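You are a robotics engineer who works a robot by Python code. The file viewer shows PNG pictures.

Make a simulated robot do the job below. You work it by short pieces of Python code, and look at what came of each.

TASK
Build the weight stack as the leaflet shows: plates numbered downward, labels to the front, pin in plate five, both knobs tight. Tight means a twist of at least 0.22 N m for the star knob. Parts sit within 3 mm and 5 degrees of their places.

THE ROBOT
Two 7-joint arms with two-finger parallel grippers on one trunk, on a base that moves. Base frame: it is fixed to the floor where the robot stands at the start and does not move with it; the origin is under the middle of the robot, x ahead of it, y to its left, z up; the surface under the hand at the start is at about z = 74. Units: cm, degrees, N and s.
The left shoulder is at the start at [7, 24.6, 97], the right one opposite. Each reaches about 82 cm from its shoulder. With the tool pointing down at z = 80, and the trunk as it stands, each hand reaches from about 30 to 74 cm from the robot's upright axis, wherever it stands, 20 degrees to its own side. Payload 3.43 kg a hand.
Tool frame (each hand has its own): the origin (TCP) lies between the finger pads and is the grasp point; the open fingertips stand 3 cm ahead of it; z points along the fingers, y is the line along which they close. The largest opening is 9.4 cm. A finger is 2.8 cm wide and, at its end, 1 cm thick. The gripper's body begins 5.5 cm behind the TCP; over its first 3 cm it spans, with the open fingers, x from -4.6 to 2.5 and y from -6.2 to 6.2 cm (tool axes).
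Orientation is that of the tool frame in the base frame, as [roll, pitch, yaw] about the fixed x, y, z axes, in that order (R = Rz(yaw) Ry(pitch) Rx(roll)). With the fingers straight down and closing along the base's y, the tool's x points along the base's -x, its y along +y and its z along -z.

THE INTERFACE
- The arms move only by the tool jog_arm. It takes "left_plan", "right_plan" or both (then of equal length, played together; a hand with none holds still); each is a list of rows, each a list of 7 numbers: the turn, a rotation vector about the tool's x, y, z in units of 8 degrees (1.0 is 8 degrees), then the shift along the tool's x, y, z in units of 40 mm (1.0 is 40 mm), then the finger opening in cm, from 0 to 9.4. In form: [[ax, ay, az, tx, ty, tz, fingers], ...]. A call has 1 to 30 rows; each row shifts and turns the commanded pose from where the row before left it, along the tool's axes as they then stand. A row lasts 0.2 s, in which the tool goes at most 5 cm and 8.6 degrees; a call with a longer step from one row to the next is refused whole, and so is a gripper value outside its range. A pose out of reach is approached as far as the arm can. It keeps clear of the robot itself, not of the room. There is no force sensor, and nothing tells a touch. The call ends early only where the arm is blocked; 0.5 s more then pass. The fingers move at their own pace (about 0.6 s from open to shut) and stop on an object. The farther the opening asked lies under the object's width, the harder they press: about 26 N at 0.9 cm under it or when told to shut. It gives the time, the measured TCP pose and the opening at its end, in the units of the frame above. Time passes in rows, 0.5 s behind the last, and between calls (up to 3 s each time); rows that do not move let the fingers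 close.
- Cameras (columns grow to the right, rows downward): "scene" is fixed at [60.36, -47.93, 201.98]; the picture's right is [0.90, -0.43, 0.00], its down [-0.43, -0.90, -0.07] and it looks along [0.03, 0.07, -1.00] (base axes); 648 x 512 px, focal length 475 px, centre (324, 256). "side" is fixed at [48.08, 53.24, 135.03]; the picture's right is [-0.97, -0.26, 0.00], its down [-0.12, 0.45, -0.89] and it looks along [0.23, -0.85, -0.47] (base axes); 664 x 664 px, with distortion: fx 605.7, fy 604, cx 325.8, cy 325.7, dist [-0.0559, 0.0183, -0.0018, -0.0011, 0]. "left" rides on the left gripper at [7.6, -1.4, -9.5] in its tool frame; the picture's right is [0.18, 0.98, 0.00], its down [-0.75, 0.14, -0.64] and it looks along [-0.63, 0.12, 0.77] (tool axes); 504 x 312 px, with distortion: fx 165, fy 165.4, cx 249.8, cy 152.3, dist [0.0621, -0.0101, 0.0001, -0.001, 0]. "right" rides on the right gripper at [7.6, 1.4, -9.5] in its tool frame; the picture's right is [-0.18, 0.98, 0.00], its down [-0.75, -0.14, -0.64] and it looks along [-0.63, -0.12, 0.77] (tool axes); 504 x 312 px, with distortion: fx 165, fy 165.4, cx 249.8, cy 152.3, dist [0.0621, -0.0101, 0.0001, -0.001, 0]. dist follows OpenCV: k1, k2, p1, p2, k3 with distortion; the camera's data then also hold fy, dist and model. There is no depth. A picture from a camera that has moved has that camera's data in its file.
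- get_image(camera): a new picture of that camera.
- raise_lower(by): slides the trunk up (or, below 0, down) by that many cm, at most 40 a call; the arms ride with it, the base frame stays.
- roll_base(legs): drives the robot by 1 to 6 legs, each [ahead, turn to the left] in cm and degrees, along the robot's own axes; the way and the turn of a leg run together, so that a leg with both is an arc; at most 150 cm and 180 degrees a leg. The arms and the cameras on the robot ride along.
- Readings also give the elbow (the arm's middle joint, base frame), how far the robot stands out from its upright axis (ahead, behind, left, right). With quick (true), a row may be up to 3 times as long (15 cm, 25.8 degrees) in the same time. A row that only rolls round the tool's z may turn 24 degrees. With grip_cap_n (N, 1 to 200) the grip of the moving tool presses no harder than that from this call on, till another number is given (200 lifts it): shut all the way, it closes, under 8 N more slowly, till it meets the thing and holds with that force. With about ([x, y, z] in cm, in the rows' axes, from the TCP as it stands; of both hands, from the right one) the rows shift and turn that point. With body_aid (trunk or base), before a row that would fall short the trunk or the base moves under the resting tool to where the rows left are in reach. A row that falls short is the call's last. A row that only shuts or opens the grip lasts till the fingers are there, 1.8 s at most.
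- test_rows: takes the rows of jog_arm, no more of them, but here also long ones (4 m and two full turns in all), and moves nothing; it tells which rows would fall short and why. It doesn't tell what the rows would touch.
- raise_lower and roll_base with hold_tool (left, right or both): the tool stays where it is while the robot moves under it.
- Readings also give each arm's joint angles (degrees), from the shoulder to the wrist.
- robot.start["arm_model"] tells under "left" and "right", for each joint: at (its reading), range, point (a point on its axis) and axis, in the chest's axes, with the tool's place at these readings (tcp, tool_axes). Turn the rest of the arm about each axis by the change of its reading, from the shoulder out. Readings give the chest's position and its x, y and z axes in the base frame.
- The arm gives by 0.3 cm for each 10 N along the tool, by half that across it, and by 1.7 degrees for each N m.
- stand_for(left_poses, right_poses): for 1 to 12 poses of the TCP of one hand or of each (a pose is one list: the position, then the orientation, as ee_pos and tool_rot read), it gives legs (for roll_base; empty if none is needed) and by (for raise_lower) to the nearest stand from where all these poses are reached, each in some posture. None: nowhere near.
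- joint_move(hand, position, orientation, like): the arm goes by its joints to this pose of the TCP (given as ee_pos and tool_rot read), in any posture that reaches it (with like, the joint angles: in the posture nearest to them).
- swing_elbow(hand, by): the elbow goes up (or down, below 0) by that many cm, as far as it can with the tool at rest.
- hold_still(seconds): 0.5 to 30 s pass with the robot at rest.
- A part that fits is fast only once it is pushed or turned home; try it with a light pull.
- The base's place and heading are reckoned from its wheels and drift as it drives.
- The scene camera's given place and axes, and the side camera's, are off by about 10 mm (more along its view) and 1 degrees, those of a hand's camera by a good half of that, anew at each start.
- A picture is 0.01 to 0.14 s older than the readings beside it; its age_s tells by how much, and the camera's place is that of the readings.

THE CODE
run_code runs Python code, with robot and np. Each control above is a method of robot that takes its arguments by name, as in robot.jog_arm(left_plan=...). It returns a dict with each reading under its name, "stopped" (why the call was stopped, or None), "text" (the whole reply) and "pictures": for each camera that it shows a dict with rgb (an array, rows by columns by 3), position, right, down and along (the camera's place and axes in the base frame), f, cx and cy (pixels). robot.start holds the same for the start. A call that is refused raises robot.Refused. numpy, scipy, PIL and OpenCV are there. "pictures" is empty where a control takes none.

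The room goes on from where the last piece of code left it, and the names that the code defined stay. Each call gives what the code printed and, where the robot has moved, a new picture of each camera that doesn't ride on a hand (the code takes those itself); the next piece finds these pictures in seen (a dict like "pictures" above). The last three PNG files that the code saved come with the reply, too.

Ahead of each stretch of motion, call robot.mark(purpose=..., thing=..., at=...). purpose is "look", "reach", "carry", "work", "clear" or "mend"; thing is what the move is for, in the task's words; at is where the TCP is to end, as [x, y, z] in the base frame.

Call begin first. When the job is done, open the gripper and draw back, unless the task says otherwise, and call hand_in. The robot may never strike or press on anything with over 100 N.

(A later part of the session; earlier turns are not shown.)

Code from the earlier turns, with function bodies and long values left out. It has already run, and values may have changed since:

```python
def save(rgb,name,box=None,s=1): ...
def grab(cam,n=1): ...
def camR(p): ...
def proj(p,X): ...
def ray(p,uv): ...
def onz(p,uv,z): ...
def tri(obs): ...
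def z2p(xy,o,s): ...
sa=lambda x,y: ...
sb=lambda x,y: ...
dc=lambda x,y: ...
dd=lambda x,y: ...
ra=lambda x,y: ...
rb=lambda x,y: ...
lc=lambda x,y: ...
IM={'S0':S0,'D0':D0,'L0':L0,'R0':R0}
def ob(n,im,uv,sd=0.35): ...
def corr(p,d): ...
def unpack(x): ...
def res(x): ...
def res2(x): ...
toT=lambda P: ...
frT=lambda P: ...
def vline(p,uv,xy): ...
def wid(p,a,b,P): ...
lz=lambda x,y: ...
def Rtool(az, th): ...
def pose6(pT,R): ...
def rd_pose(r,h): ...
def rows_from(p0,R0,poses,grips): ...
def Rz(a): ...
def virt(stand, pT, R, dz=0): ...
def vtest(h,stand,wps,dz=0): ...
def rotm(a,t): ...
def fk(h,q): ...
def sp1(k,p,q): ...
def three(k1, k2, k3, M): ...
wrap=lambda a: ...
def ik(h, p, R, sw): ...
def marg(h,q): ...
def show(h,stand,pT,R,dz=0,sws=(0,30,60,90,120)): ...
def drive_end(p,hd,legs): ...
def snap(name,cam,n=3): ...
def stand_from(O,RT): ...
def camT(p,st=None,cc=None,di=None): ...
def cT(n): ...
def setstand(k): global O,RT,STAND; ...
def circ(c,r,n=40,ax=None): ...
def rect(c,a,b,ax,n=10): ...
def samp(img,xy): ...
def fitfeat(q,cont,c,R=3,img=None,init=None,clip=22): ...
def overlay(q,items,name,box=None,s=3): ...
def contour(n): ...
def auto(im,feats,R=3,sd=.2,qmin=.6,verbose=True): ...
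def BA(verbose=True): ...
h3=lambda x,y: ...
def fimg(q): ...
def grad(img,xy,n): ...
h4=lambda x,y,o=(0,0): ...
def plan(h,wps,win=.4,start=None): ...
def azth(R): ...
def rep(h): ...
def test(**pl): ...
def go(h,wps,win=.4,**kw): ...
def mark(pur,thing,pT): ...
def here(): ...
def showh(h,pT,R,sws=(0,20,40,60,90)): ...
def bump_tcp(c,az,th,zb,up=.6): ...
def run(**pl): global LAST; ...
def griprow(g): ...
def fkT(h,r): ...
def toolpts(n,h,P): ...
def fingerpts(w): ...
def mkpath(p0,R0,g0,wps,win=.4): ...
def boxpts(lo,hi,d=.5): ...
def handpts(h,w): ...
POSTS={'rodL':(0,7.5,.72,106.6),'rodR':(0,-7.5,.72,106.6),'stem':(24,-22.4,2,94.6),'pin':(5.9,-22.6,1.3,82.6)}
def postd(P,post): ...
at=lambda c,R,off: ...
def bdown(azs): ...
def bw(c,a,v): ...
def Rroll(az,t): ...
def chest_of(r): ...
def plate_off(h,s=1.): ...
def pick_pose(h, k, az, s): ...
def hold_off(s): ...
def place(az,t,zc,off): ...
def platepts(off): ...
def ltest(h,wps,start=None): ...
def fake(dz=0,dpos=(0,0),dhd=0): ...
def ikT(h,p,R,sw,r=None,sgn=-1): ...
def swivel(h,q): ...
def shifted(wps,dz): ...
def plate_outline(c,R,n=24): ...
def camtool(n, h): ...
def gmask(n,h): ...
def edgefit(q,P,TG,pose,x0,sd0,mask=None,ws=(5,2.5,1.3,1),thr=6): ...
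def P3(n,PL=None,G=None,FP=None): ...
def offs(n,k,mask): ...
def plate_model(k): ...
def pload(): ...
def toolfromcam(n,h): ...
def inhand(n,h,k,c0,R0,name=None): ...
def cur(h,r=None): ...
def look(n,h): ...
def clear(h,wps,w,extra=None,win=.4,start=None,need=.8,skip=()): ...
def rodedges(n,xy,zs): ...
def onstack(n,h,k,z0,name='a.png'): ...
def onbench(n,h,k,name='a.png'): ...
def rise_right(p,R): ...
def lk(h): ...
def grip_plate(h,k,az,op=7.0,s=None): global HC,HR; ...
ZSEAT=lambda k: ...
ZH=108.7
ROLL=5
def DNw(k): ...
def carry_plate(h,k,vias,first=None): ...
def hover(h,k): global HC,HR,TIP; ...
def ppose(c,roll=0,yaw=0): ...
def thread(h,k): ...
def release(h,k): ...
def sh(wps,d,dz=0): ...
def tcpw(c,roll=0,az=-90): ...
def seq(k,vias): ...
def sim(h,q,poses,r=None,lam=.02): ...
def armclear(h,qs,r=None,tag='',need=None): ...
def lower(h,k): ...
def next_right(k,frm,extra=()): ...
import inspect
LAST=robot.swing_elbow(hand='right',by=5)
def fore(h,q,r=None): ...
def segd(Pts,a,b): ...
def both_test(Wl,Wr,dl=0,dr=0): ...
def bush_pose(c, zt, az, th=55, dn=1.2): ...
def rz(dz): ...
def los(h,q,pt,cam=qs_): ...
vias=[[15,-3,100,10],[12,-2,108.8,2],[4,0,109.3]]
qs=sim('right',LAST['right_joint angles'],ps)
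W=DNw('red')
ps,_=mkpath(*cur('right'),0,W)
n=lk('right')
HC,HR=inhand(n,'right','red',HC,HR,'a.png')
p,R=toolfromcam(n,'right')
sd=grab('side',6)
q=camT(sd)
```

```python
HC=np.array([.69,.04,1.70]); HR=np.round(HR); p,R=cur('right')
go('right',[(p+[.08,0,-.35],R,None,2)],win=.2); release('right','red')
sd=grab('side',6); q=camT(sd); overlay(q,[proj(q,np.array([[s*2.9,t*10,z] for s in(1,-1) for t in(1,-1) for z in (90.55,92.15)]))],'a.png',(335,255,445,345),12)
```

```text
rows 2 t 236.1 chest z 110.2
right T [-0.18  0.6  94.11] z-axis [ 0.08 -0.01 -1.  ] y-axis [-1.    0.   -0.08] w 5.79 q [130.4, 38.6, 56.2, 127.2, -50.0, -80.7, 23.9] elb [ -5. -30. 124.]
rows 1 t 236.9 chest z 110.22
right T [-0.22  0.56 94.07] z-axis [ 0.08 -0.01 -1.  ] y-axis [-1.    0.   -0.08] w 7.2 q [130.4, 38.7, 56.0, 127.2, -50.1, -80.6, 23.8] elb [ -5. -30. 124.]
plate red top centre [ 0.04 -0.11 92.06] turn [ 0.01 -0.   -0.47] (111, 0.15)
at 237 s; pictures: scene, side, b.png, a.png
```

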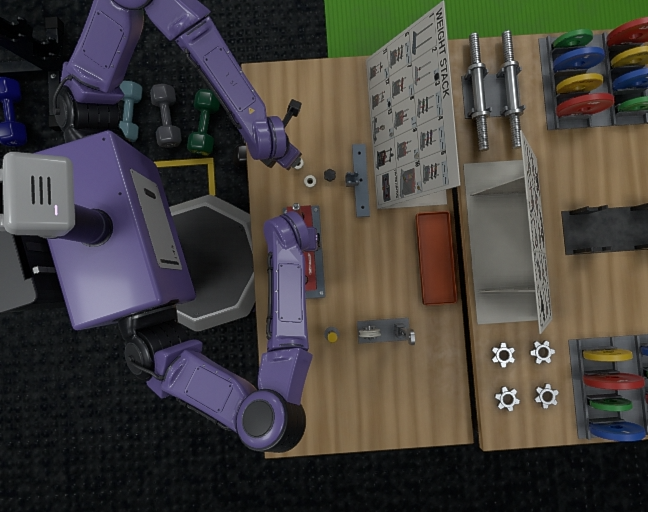

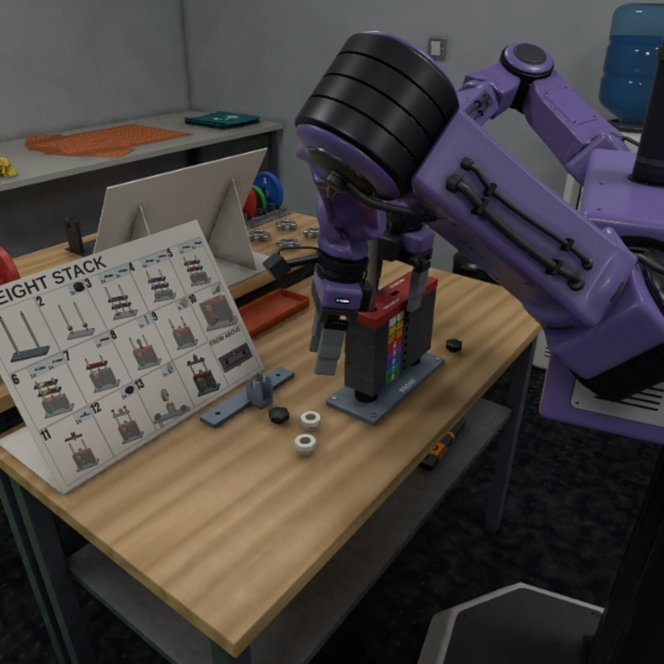

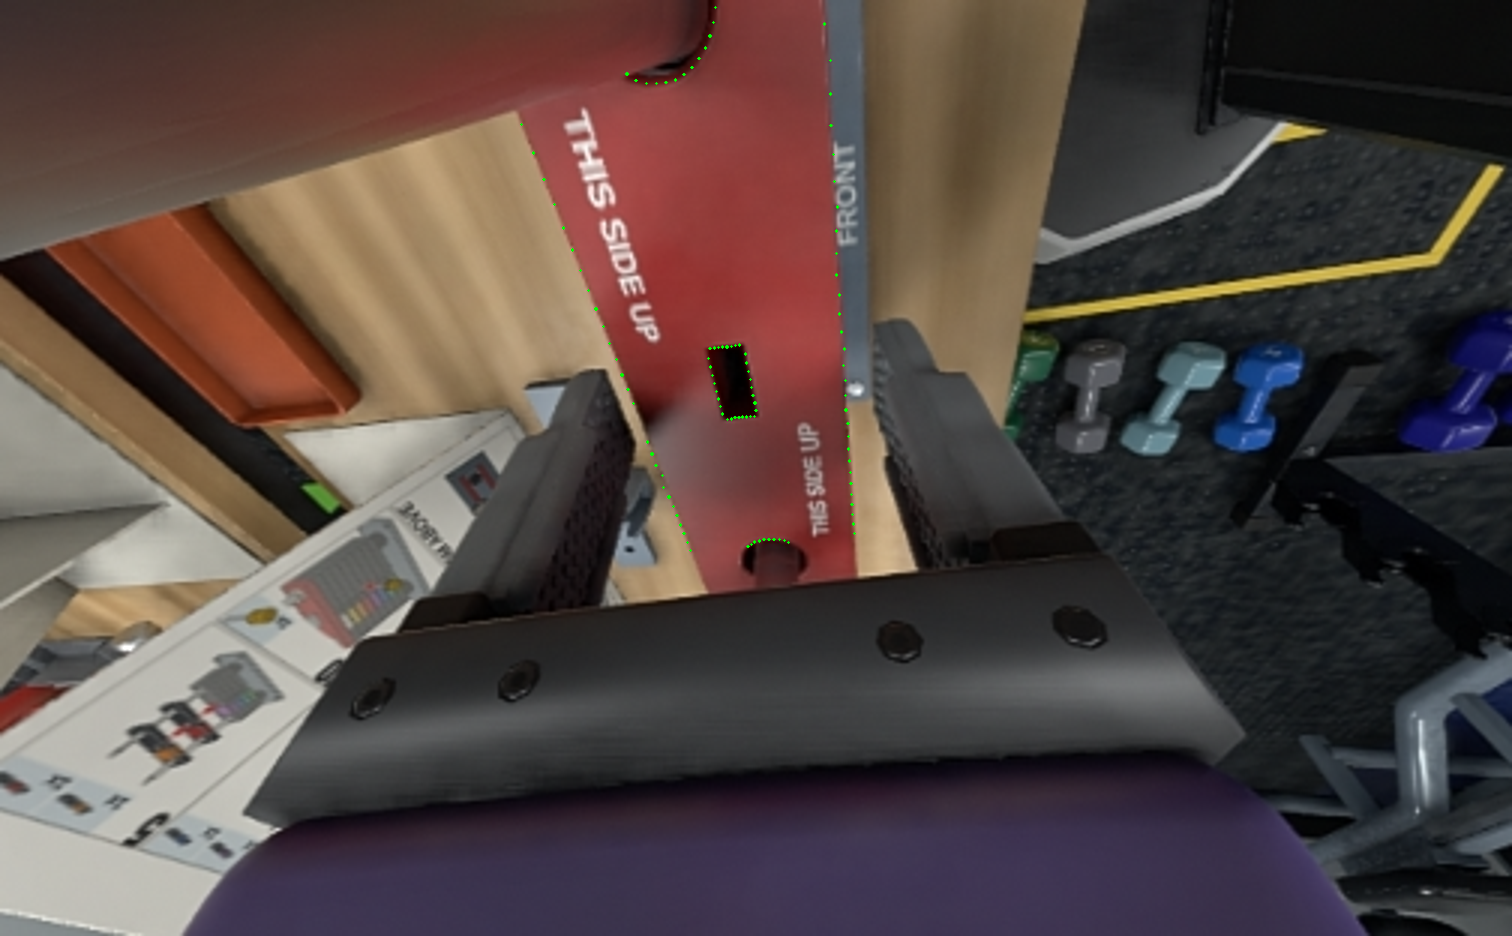

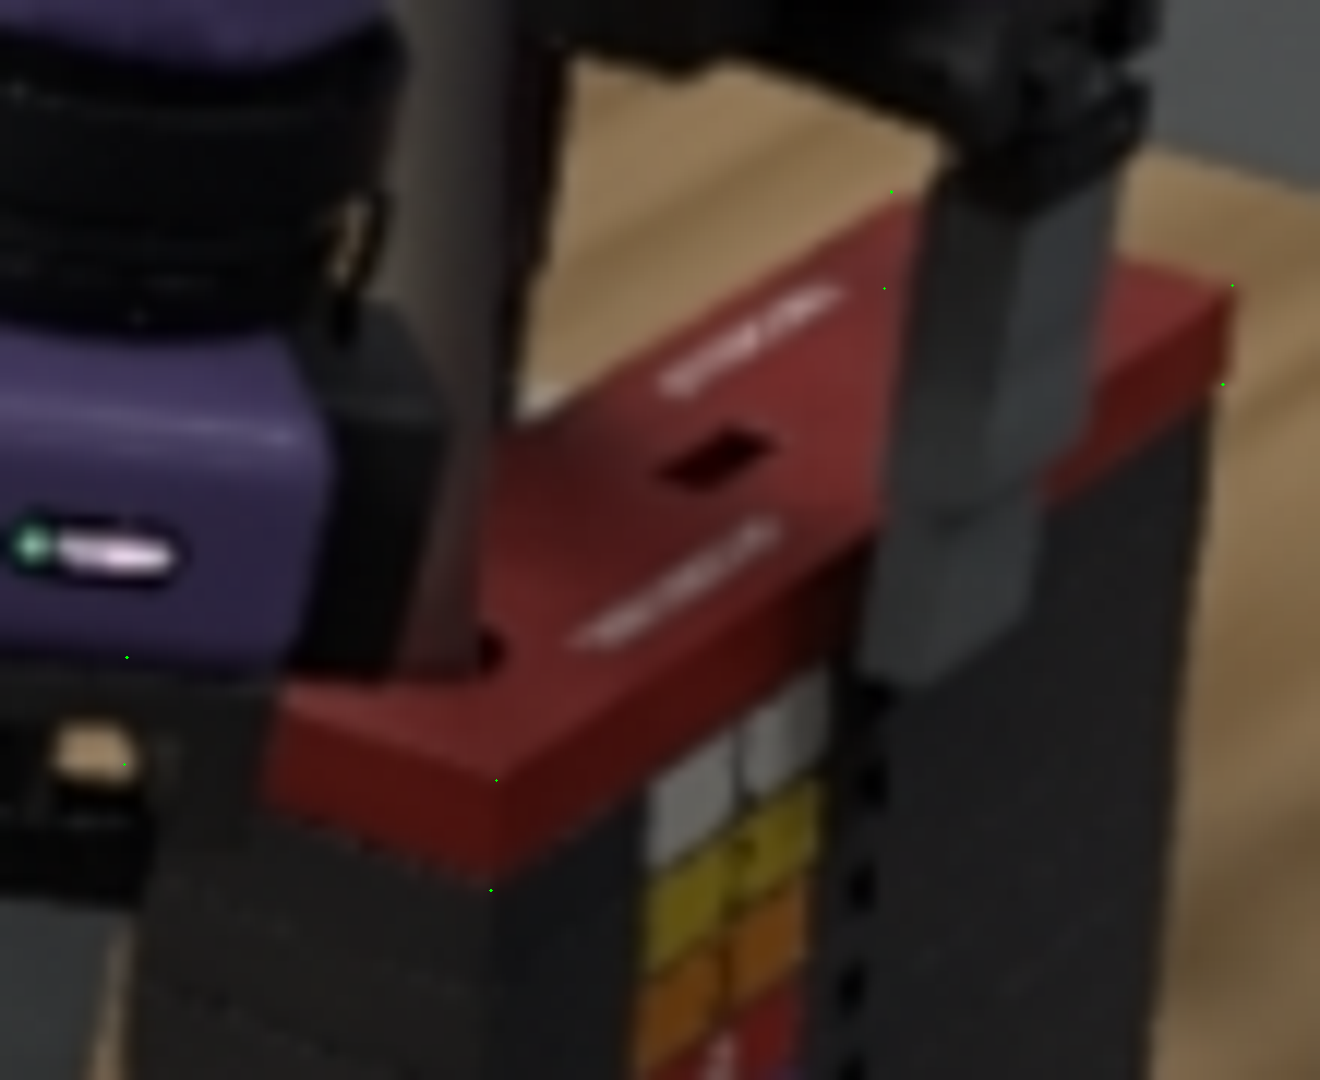

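```python
def views(pt,pref='RL',maxd=45):
    out=[]
    for n in IM:
        if n[0] not in pref or n=='tmp': continue
        q=cT(n); d=np.array(pt)-q['position']; cz=d@camR(q)
        if cz[2]<1 or np.hypot(cz[0],cz[1])>1.8*cz[2]: continue
        uv=proj(q,np.array(pt))[0]
        if 0<uv[0]<504 and 0<uv[1]<312 and np.linalg.norm(d)<maxd:
            m=gmask(n,'right' if n[0]=='R' else 'left')[int(uv[1]),int(uv[0])]
            if not m: out.append((n,round(float(np.linalg.norm(d)),1),uv.round(0),q['position'].round(0)))
    return out
for pt in([24,-22.4,93],[24,-22.4,82]):
    print(pt); [print('  ',v) for v in views(pt)]
```

```text
[24, -22.4, 93]
   ('L6', 44.7, array([227.,  44.]), array([ -2.,  -2., 123.]))
[24, -22.4, 82]
   ('R29', 21.9, array([80.,  9.]), array([ 37., -24., 100.]))
at 237 s; pictures: none, as the robot has not moved
```

```python
q=cT('D0'); uv=proj(q,np.array([[24,-22.4,94.5],[24,-22.4,74],[14,-22,80],[5.9,-22.6,82.6]])); print(uv)
save(q['rgb'],'a.png',(int(uv[0,0])-30,int(uv[0,1])-15,int(uv[3,0])+30,int(uv[3,1])+60),9)
q=cT('L6'); save(q['rgb'],'b.png',(170,10,330,130),9)
q=cT('R29'); save(q['rgb'],'c.png',None,3)
```

```text
[[352.83 218.86]
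 [350.58 305.04]
 [388.27 293.17]
 [423.79 290.93]]
at 237 s; pictures: a.png, b.png, c.png
```

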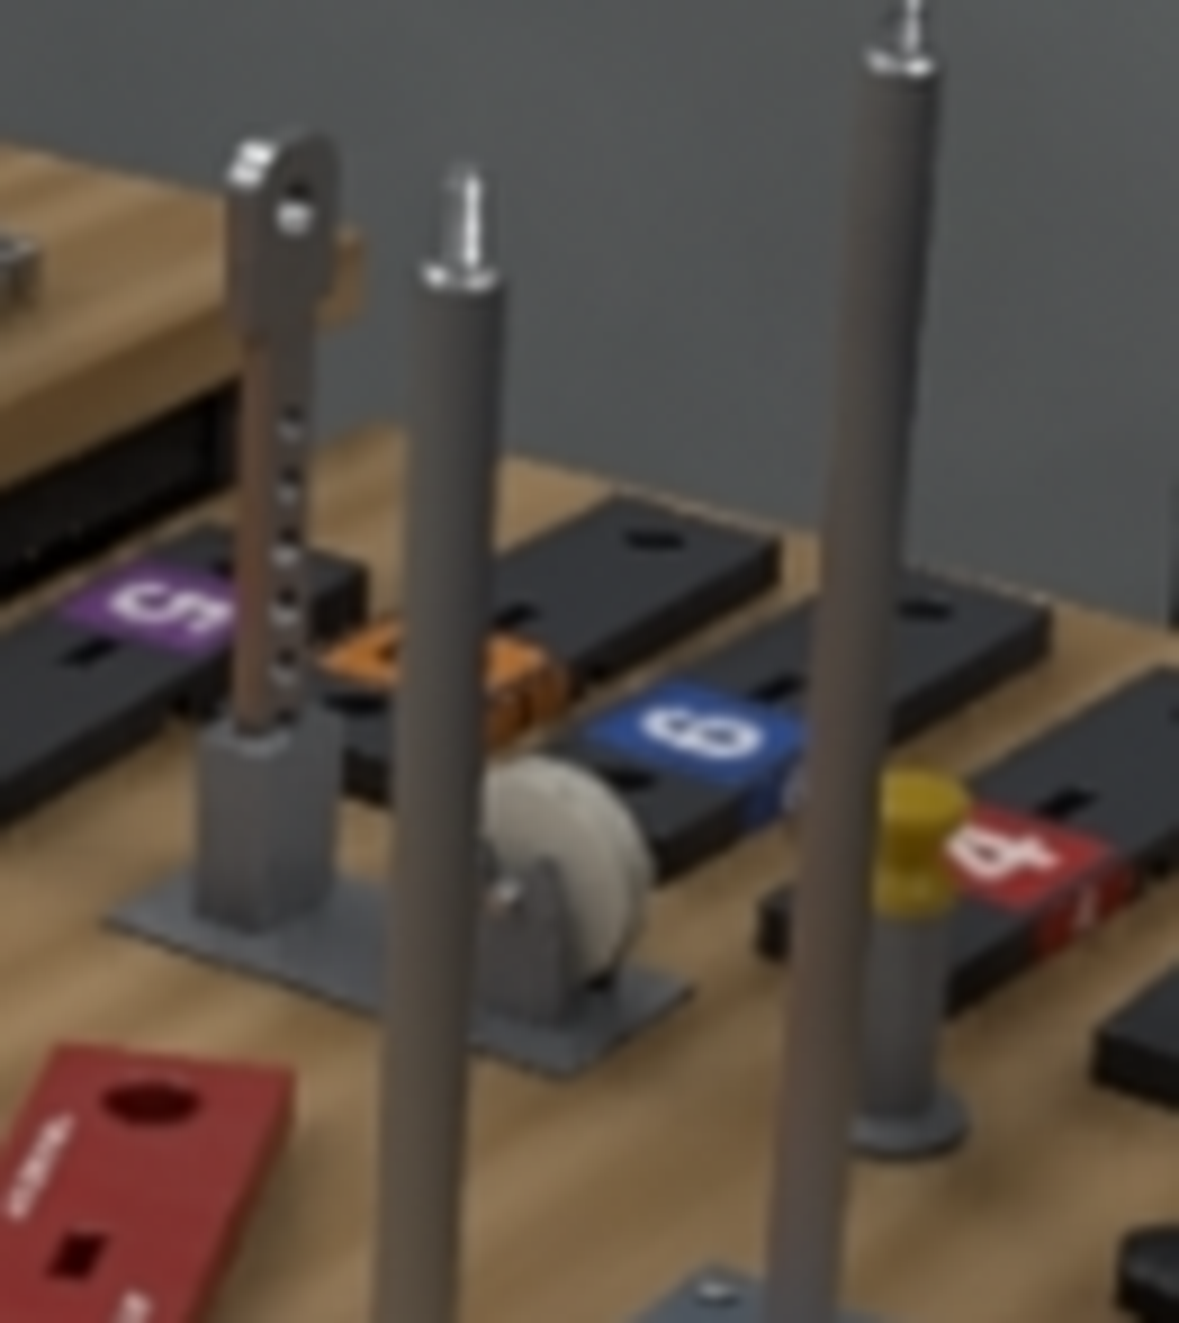

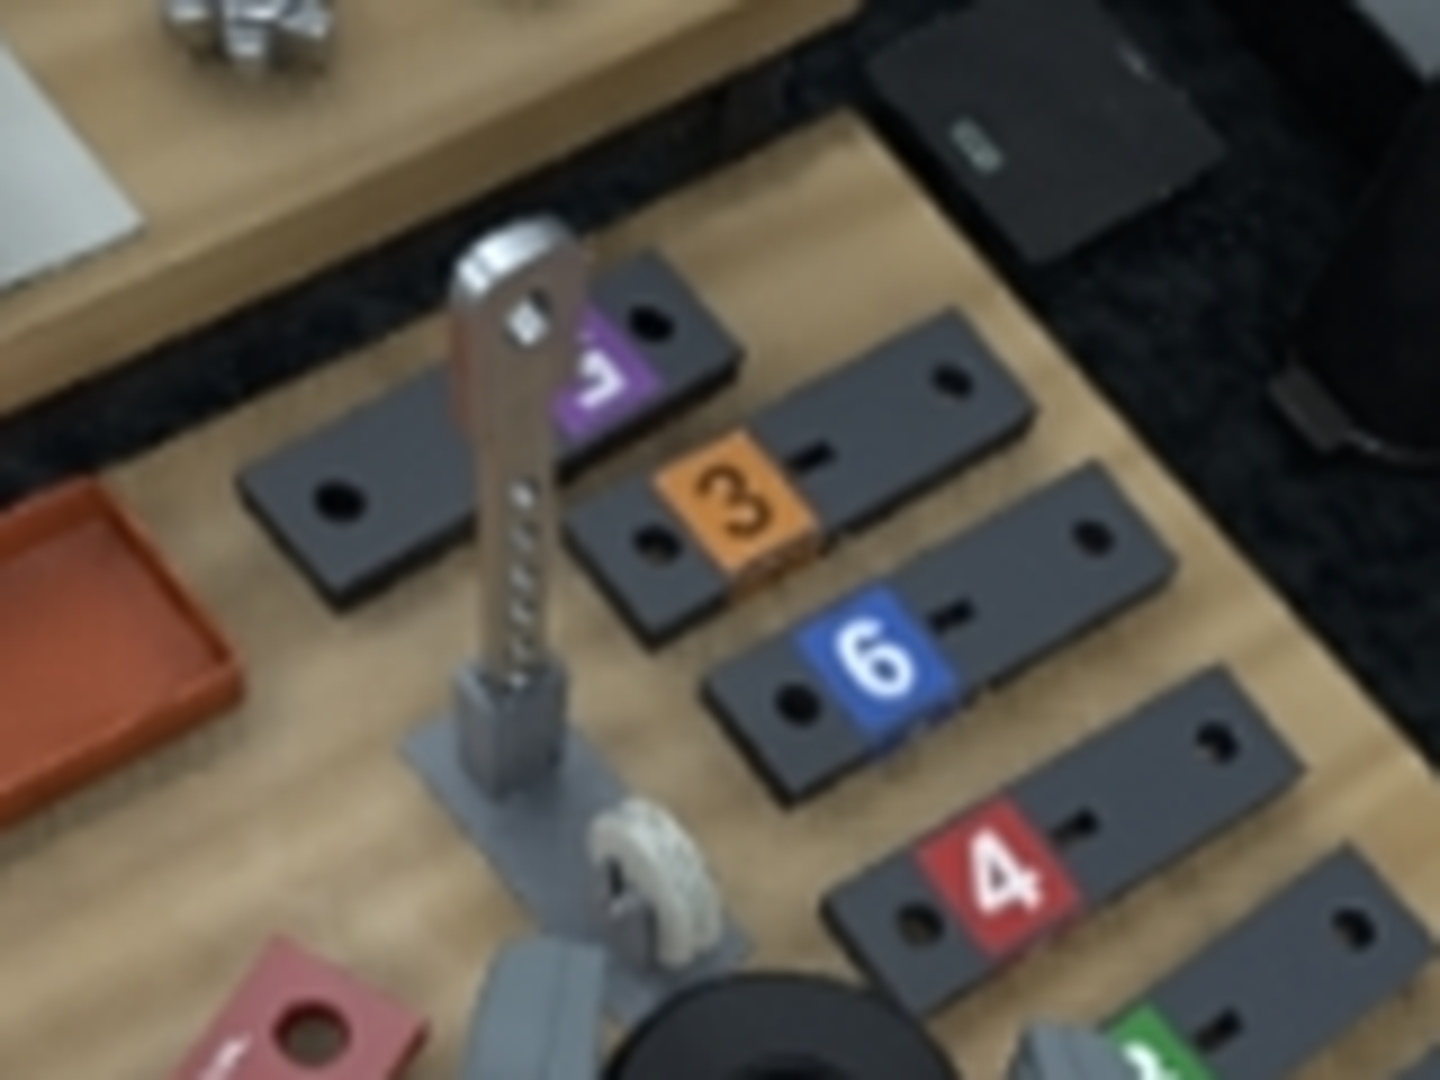

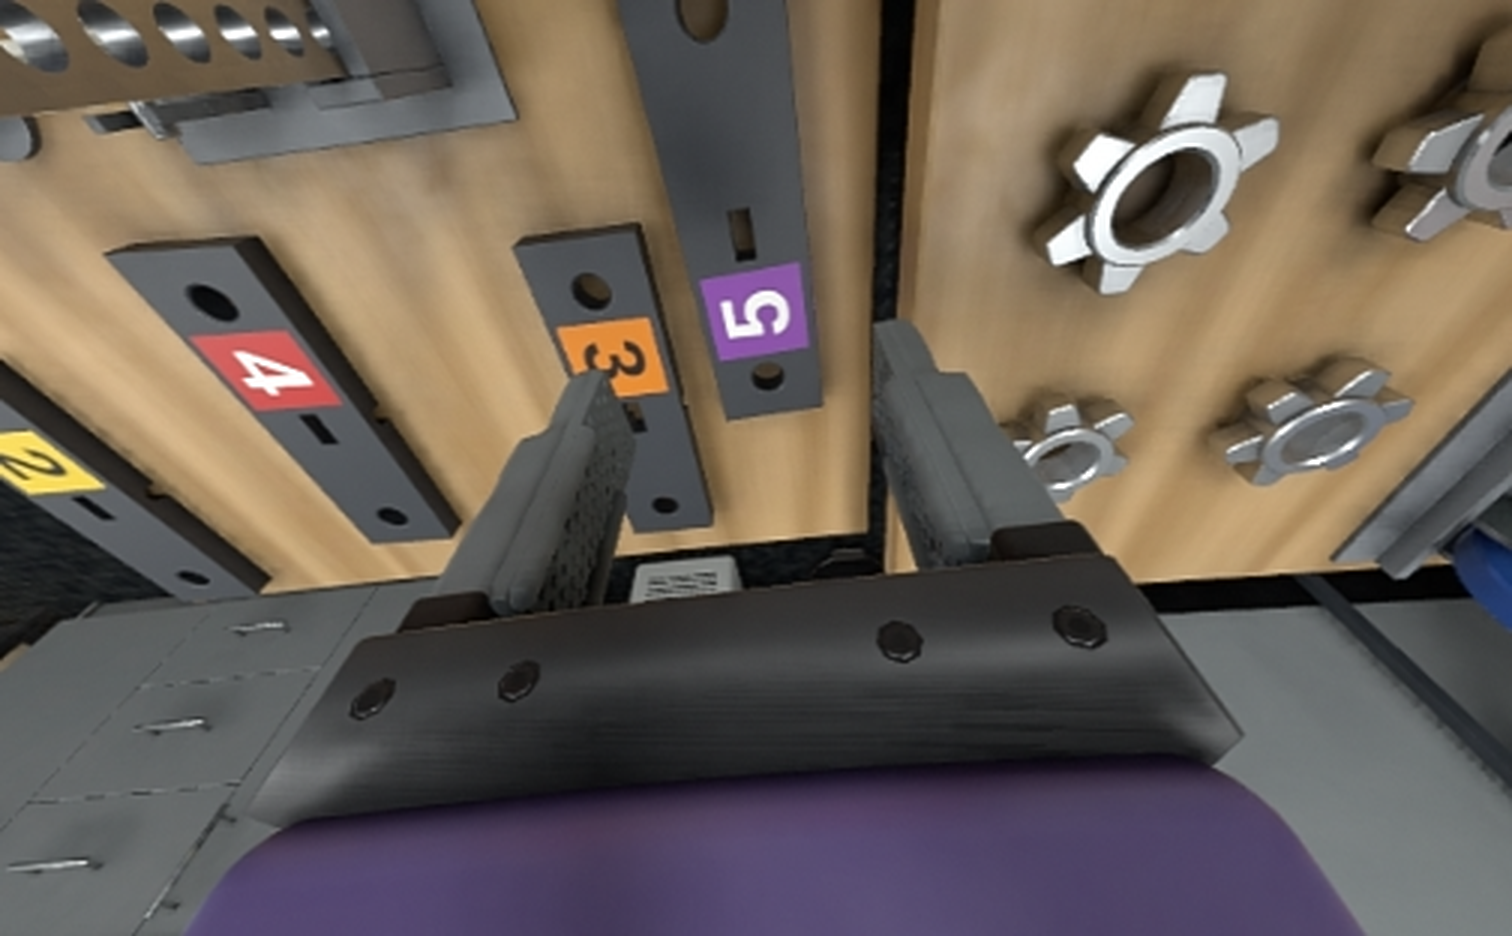

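```python
p,R=cur('right'); Rs=Rtool(-180,0); ps_=np.array([23.96,-22.39,93.2])
W=rise_right(p,R)[:3]+[(np.array([2,0,111.5]),Rtool(-92,0),None,24),(np.array([17,-16,106]),Rtool(-155,0),5.2,24),(ps_+[0,0,8],Rs,None,20),(ps_+[0,0,5.2],Rs,None,10)]
POSTS['stem']=(24,-22.4,1.7,94.6)
clear('right',W,7.2,need=.45); ps,_=mkpath(p,R,0,W); qs=sim('right',LAST['right_joint angles'],ps); armclear('right',qs,need=.5)
W2=[(ps_,Rs,None,10),(ps_+[0,0,7],Rs,None,10),(np.array([18,-12,111]),Rs,None,20),(np.array([8,0,113]),Rs,None,20),(np.array([0,0,112.5]),Rs,None,20),(np.array([0,0,95.5]),Rs,None,20)]
ps2,_=mkpath(*ps[-1],0,W2); armclear('right',sim('right',qs[-1],ps2)); assert ltest('right',W+W2)
mark('reach','stem',ps_); go('right',W); n=lk('right'); q=cT(n)
def stem_model(w=3.2,t=.8,hh=4.7,L=20.,ws=2.0):
    P=[];TG=[]
    def seg(a,b,n):
        a,b=np.array(a,float),np.array(b,float); P.extend(np.linspace(a,b,n)); TG.extend([(b-a)/np.linalg.norm(b-a)]*n)
    for s in(1,-1): seg([-t/2,s*w/2,-1.7],[-t/2,s*w/2,-hh+.3],8); seg([-t/2,s*ws/2,-hh-.8],[-t/2,s*ws/2,-L],24)
    return np.array(P),np.array(TG)
P,TG=stem_model(L=15); overlay(q,[proj(q,P+[23.96,-22.39,94.5])],'a.png')
```

```text
clearance {'body-rodL': (1.34, 2), 'camera-rodR': (0.65, 0), 'fingers-rodR': (2.65, 8), 'fingers-stem': (2.06, 19)}
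 arm {} joint margin [ 22.  62.  85.  17. 115.  57. 118.] end q [133.  46.  33.  77. -29. -93.  53.] elb [ -7. -35. 123.]
 arm {} joint margin [  7.  50. 103.  19. 131.  60.  81.] end q [149.  27.  38. 125. -31. -65.  91.] elb [-10. -27. 132.]
right every row is in reach
rows 20 t 241.6 chest z 110.38
right T [ 23.93 -22.36  98.61] z-axis [ 0. -0. -1.] y-axis [-0.  1. -0.] w 5.18 q [134.0, 46.3, 33.1, 77.3, -29.0, -92.4, 53.6] elb [ -7. -35. 123.]
at 242 s; pictures: scene, side, a.png
```

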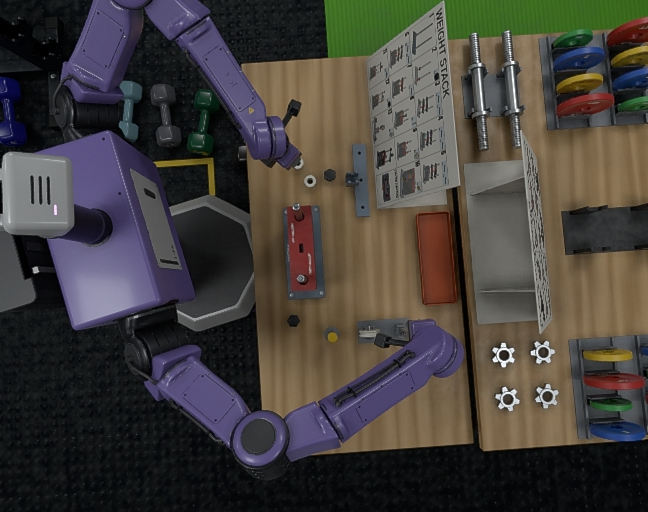

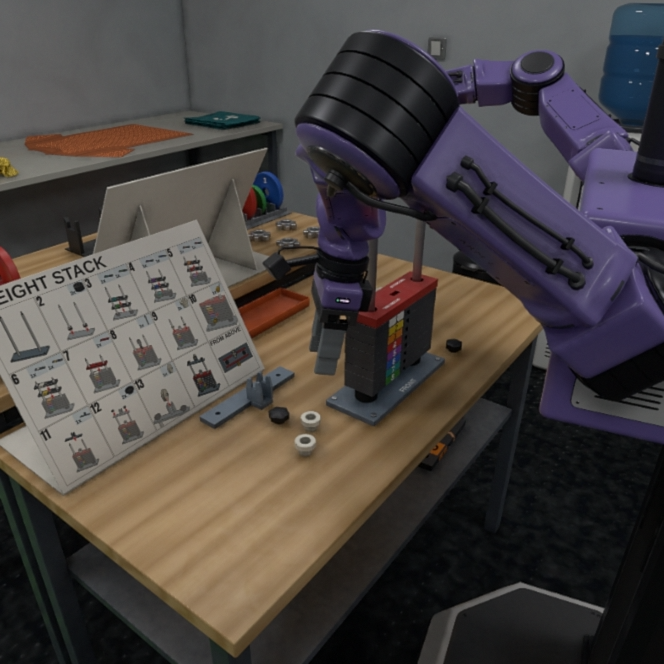

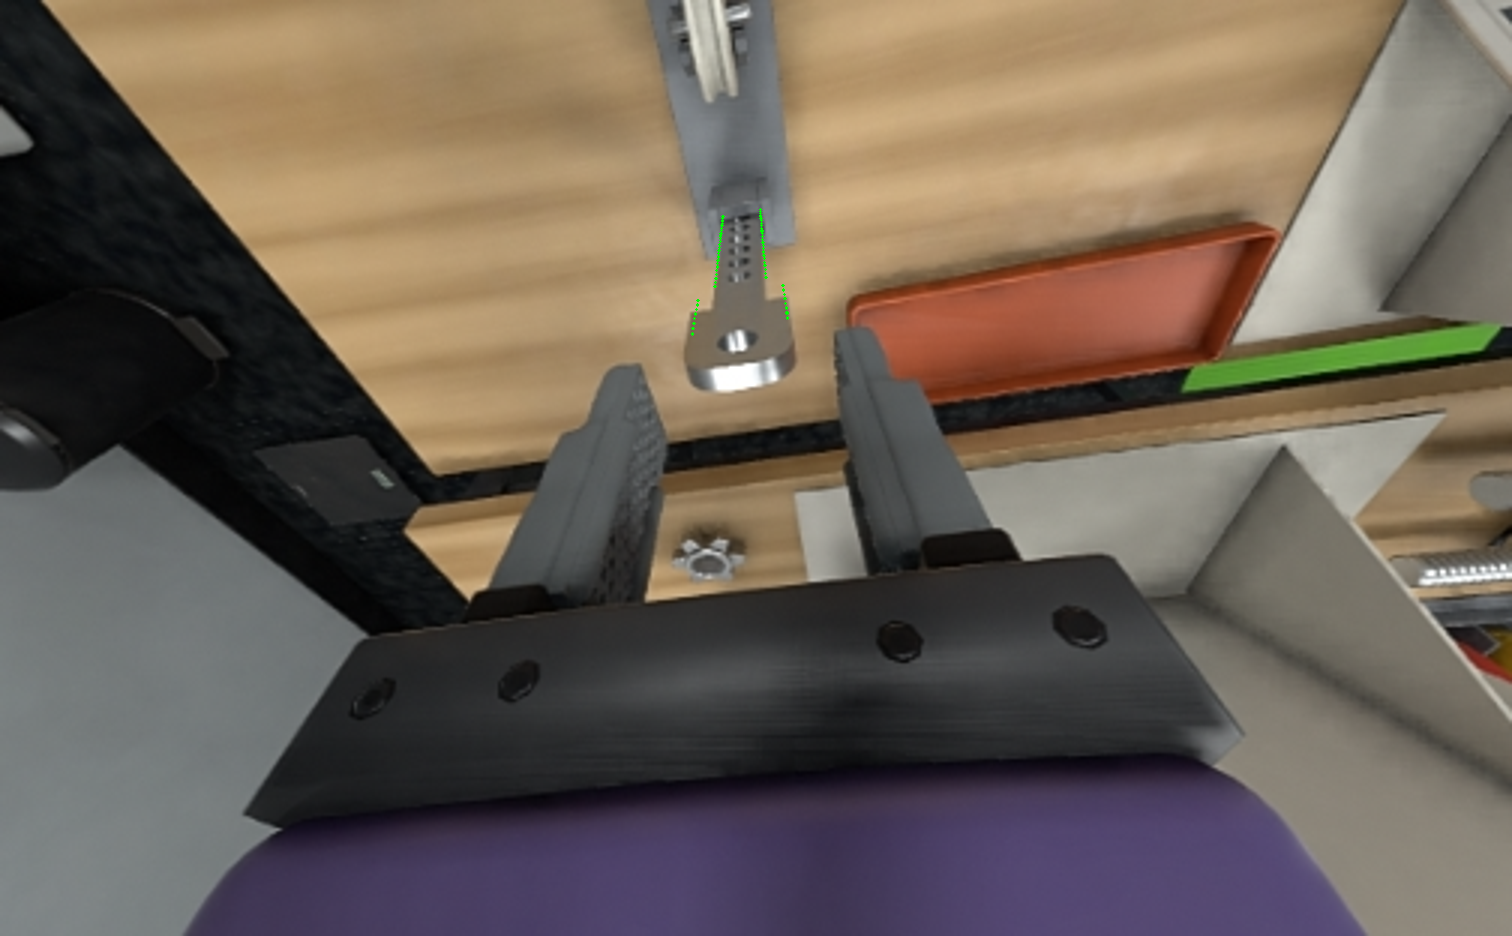

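```python
print(n); NS1=n; save(q['rgb'],'a.png',(210,50,285,140),14)
sc=grab('scene',6); qq=camT(sc); overlay(qq,[proj(qq,circ(np.array([0,s*7.5,92.1]),1.15)[0]) for s in(1,-1)]+[(proj(qq,np.array([[a*2.9,b*10,92.1] for a in(1,-1) for b in(1,-1)]+[[a*.48,b*1.09,92.1] for a in(1,-1) for b in(1,-1)])),'cyan')],'b.png',(270,195,340,305),12)
```

```text
R64
at 242 s; pictures: a.png, b.png
```

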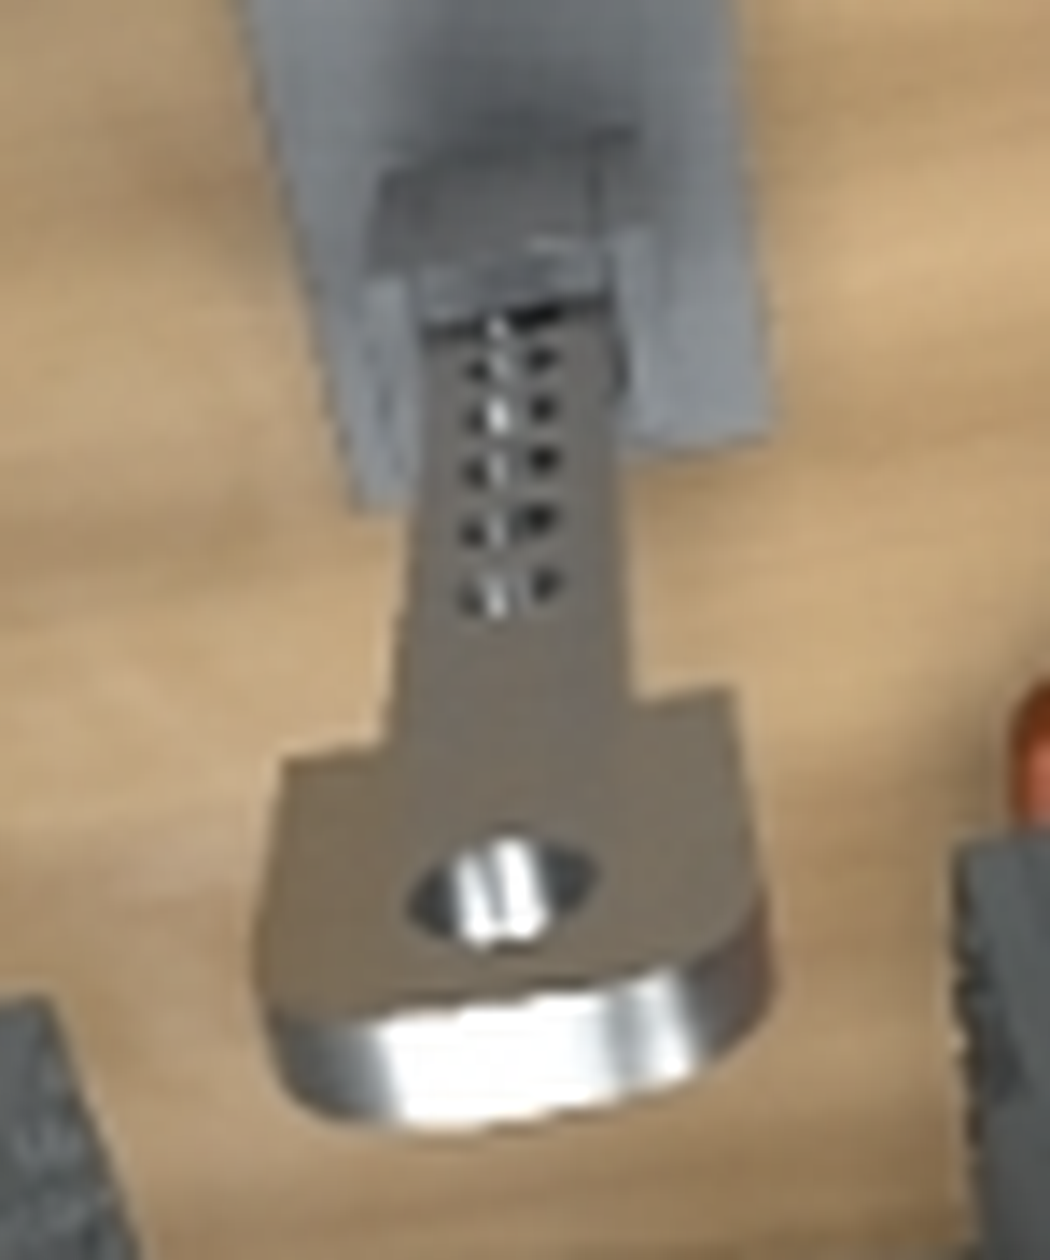

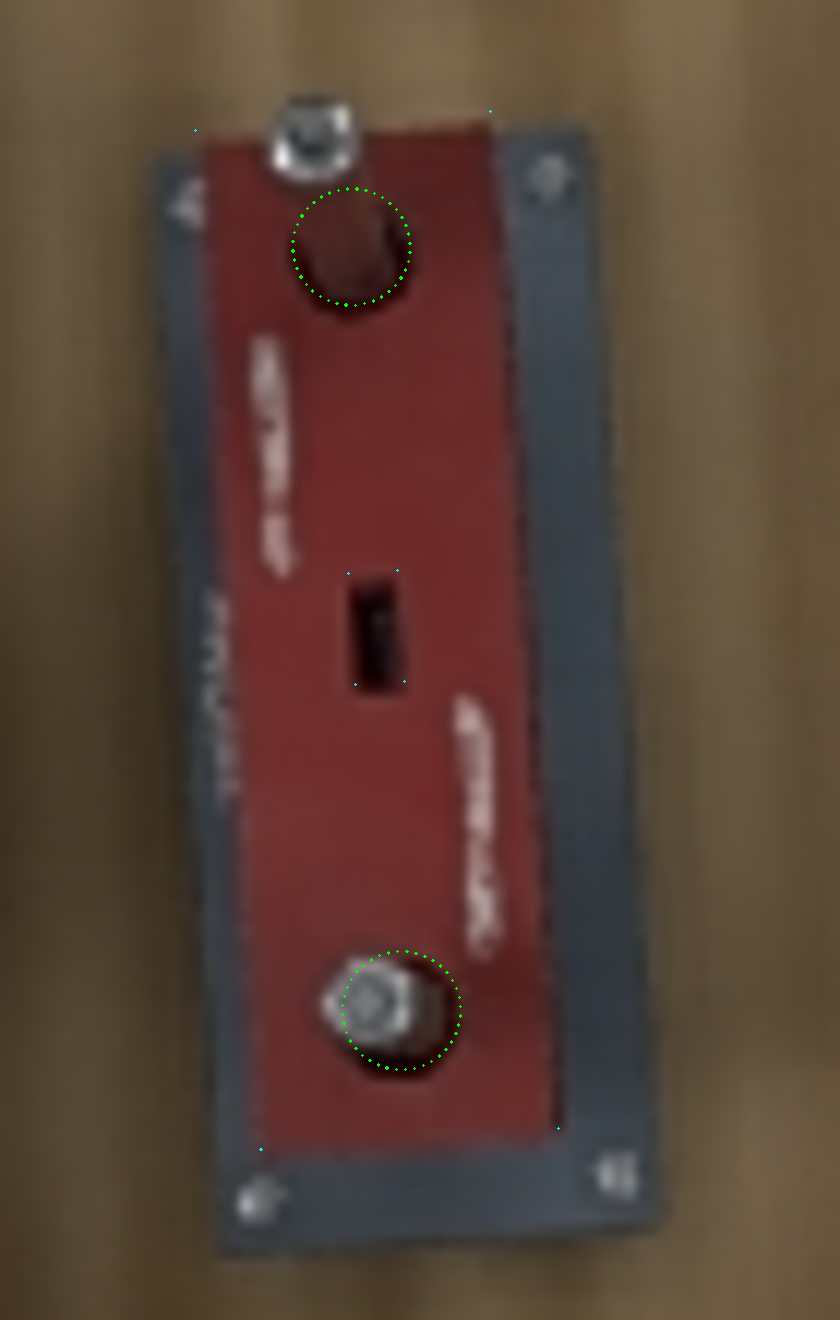

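```python
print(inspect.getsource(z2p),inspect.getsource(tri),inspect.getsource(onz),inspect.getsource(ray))
Z=lambda x,y,box,s:np.array([x/s+box[0]-.5,y/s+box[1]-.5])
def onplane(q,uv,p0,nrm):
    d=np.array(ray(q,uv)).reshape(-1)[-3:]; o=q['position']; return o+d*((np.array(p0)-o)@nrm)/(d@nrm)
def tri2(obs):
    A=np.zeros((3,3));b=np.zeros(3)
    for q,uv in obs:
        d=np.array(ray(q,uv)).reshape(-1)[-3:]; d=d/np.linalg.norm(d); M=np.eye(3)-np.outer(d,d); A+=M; b+=M@q['position']
    x=np.linalg.solve(A,b); return x,[np.round(proj(q,x)[0]-uv,2) for q,uv in obs]
q=cT(NS1); bx=(210,50)
eye=tri2([(q,Z(502,890,bx,14)),(cT('L6'),Z(527,315,(170,10),9)),(cT('D0'),Z(295,207,(322,203),9))]); print(eye)
ex=np.array([1.,0,0])
for nm,xy in dict(shL=(285,765),shR=(733,688),inL=(385,745),inR=(635,707),eyeL=(408,905),eyeR=(598,872),top=(505,1000),h1=(505,592),h2=(505,525),h3=(507,465),h4=(508,412),h5=(508,363),botL=(425,345),botR=(610,318)).items(): print(nm,onplane(q,Z(*xy,bx,14),eye[0],ex))
print([onz(q,Z(*xy,bx,14),74.3)[0] for xy in((355,515),(775,437),(240,0),(737,0))])
```

```text
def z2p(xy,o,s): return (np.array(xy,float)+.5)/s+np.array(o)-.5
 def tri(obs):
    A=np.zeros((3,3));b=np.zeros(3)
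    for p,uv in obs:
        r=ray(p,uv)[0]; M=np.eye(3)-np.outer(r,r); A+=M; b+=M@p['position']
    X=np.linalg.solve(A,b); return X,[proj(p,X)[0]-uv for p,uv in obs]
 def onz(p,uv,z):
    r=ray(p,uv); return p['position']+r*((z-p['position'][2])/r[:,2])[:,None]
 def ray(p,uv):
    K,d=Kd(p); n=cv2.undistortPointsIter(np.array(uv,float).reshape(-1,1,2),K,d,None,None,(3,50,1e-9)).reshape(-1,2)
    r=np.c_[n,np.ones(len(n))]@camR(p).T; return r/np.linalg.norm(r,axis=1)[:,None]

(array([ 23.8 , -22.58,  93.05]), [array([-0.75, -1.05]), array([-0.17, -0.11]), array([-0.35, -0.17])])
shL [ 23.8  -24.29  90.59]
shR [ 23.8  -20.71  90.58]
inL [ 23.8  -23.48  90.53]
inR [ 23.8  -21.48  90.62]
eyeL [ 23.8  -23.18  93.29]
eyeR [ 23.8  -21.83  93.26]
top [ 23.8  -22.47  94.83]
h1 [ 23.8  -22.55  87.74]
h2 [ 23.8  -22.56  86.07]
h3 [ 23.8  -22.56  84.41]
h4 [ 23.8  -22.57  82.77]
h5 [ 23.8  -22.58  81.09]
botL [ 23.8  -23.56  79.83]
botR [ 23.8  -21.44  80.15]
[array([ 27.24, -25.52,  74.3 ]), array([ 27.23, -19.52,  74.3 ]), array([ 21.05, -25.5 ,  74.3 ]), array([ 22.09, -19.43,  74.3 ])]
at 242 s; pictures: none, as the robot has not moved
```

```python
ps_=np.array([24.1,-22.5,93.95]); del POSTS['stem']
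mark('reach','stem',ps_); go('right',[(ps_+[0,0,3],Rs,None,6),(ps_,Rs,None,6)]); e=cur('right')[0]-ps_; print(e); assert abs(e).max()<.35
n=lk('right'); NS2=n; save(cT(n)['rgb'],'a.png',(195,40,305,170),9)
run(right=griprow(0)); n=lk('right'); NS3=n; save(cT(n)['rgb'],'b.png',(195,40,305,170),9)
```

```text
rows 6 t 243.9 chest z 110.41
right T [ 24.01 -22.48  93.98] z-axis [-0. -0. -1.] y-axis [ 0.01  1.   -0.  ] w 5.18 q [128.7, 47.0, 33.3, 77.7, -33.0, -86.3, 51.9] elb [ -6. -35. 121.]
[-0.09  0.02  0.03]
rows 1 t 244.4 chest z 110.41
right T [ 23.98 -22.47  93.97] z-axis [-0. -0. -1.] y-axis [ 0.01  1.   -0.  ] w 3.58 q [128.7, 47.0, 33.2, 77.7, -33.0, -86.2, 51.8] elb [ -6. -35. 121.]
at 244 s; pictures: scene, side, a.png, b.png
```

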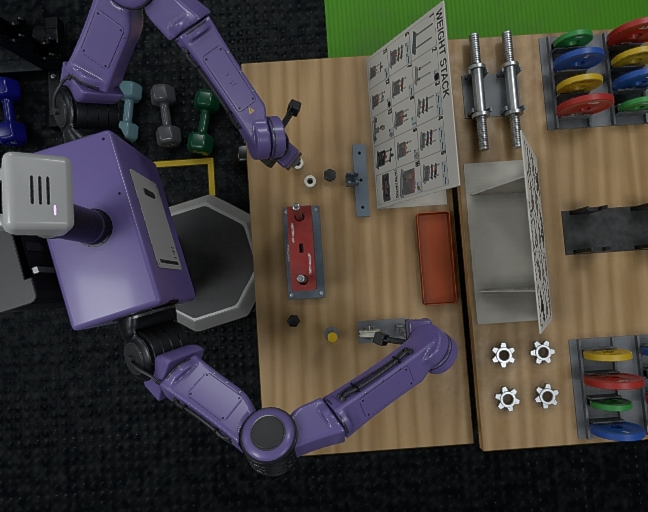

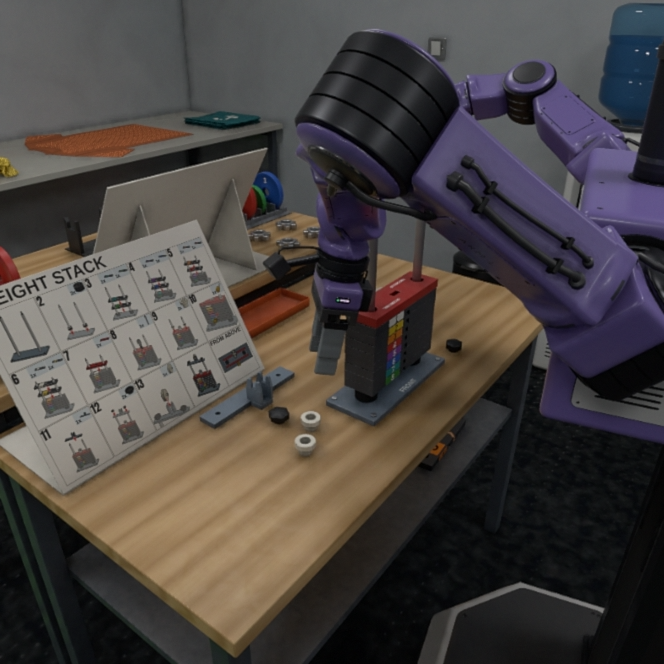

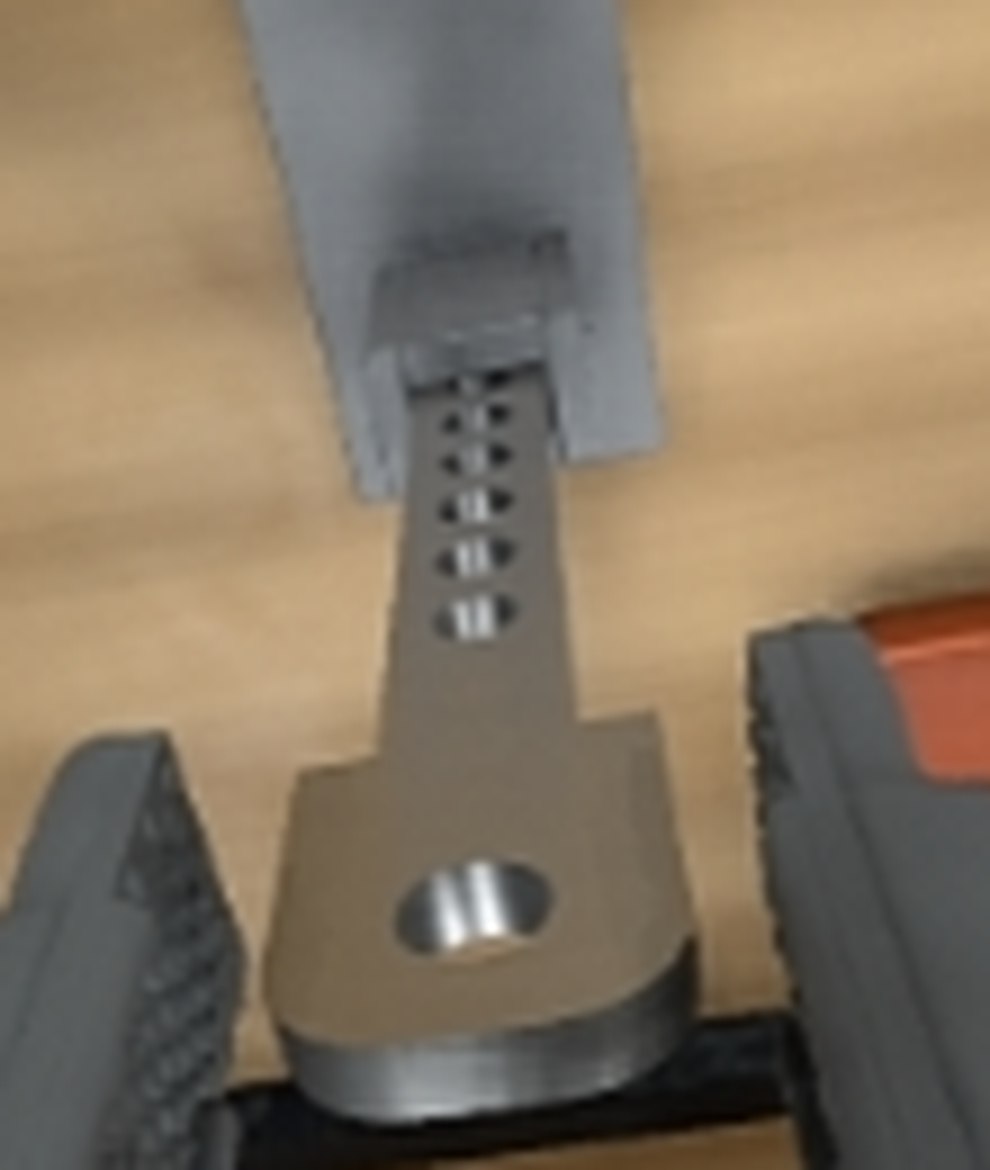

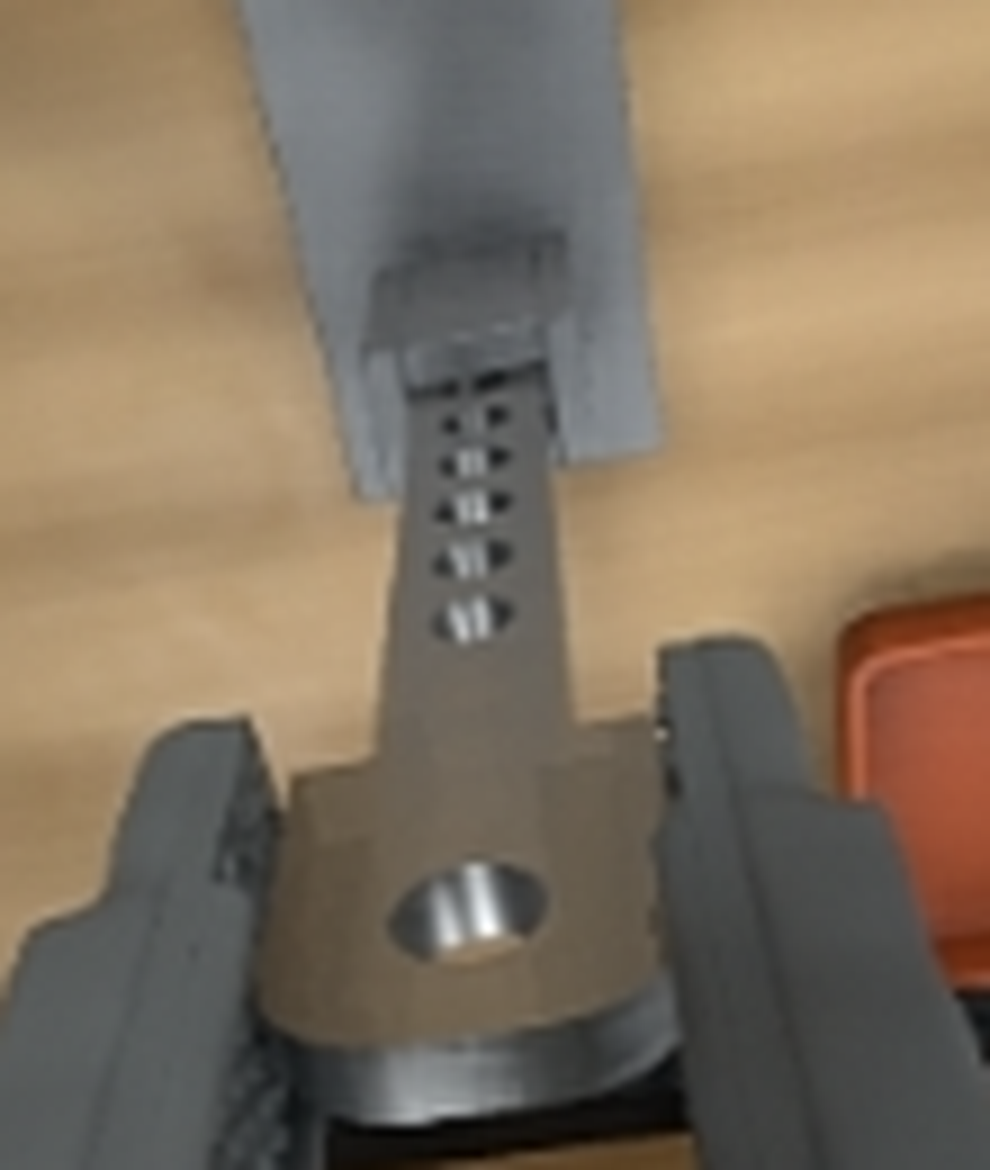

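```python
p,R=cur('right'); LS=19.7
W=[(p+[0,0,6.8],R,None,9),(np.array([20,-16,109]),Rs,None,20),(np.array([9,-2.5,113.3]),Rs,None,20),(np.array([3,-.1,113.2]),Rs,None,14),(np.array([0,-.08,112.9]),Rs,None,7)]
clear('right',W,3.6,boxpts([-.4,-1,3],[.4,1,LS]),need=1.); assert ltest('right',W+[(np.array([0,0,95.5]),Rs)])
mark('carry','stem',[0,0,95.5]); go('right',W); n=lk('right'); NS4=n; q=cT(n)
SL=np.array([[a*.485,b*1.09-.12,92.1] for a in(1,-1) for b in(1,-1)])
overlay(q,[proj(q,SL)],'a.png',(205,45,295,165),10)
sd=grab('side',8); qq=camT(sd); overlay(qq,[proj(qq,SL)],'b.png',(365,225,430,320),14)
```

```text
clearance {'load-table': (0.32, 0)}
right every row is in reach
rows 18 t 248.5 chest z 110.25
right T [  0.03   0.11 112.79] z-axis [-0. -0. -1.] y-axis [ 0.01  1.   -0.  ] w 3.59 q [155.8, 34.7, 54.7, 110.9, -7.7, -102.3, 102.3] elb [-13. -31. 133.]
at 248 s; pictures: scene, side, a.png, b.png
```

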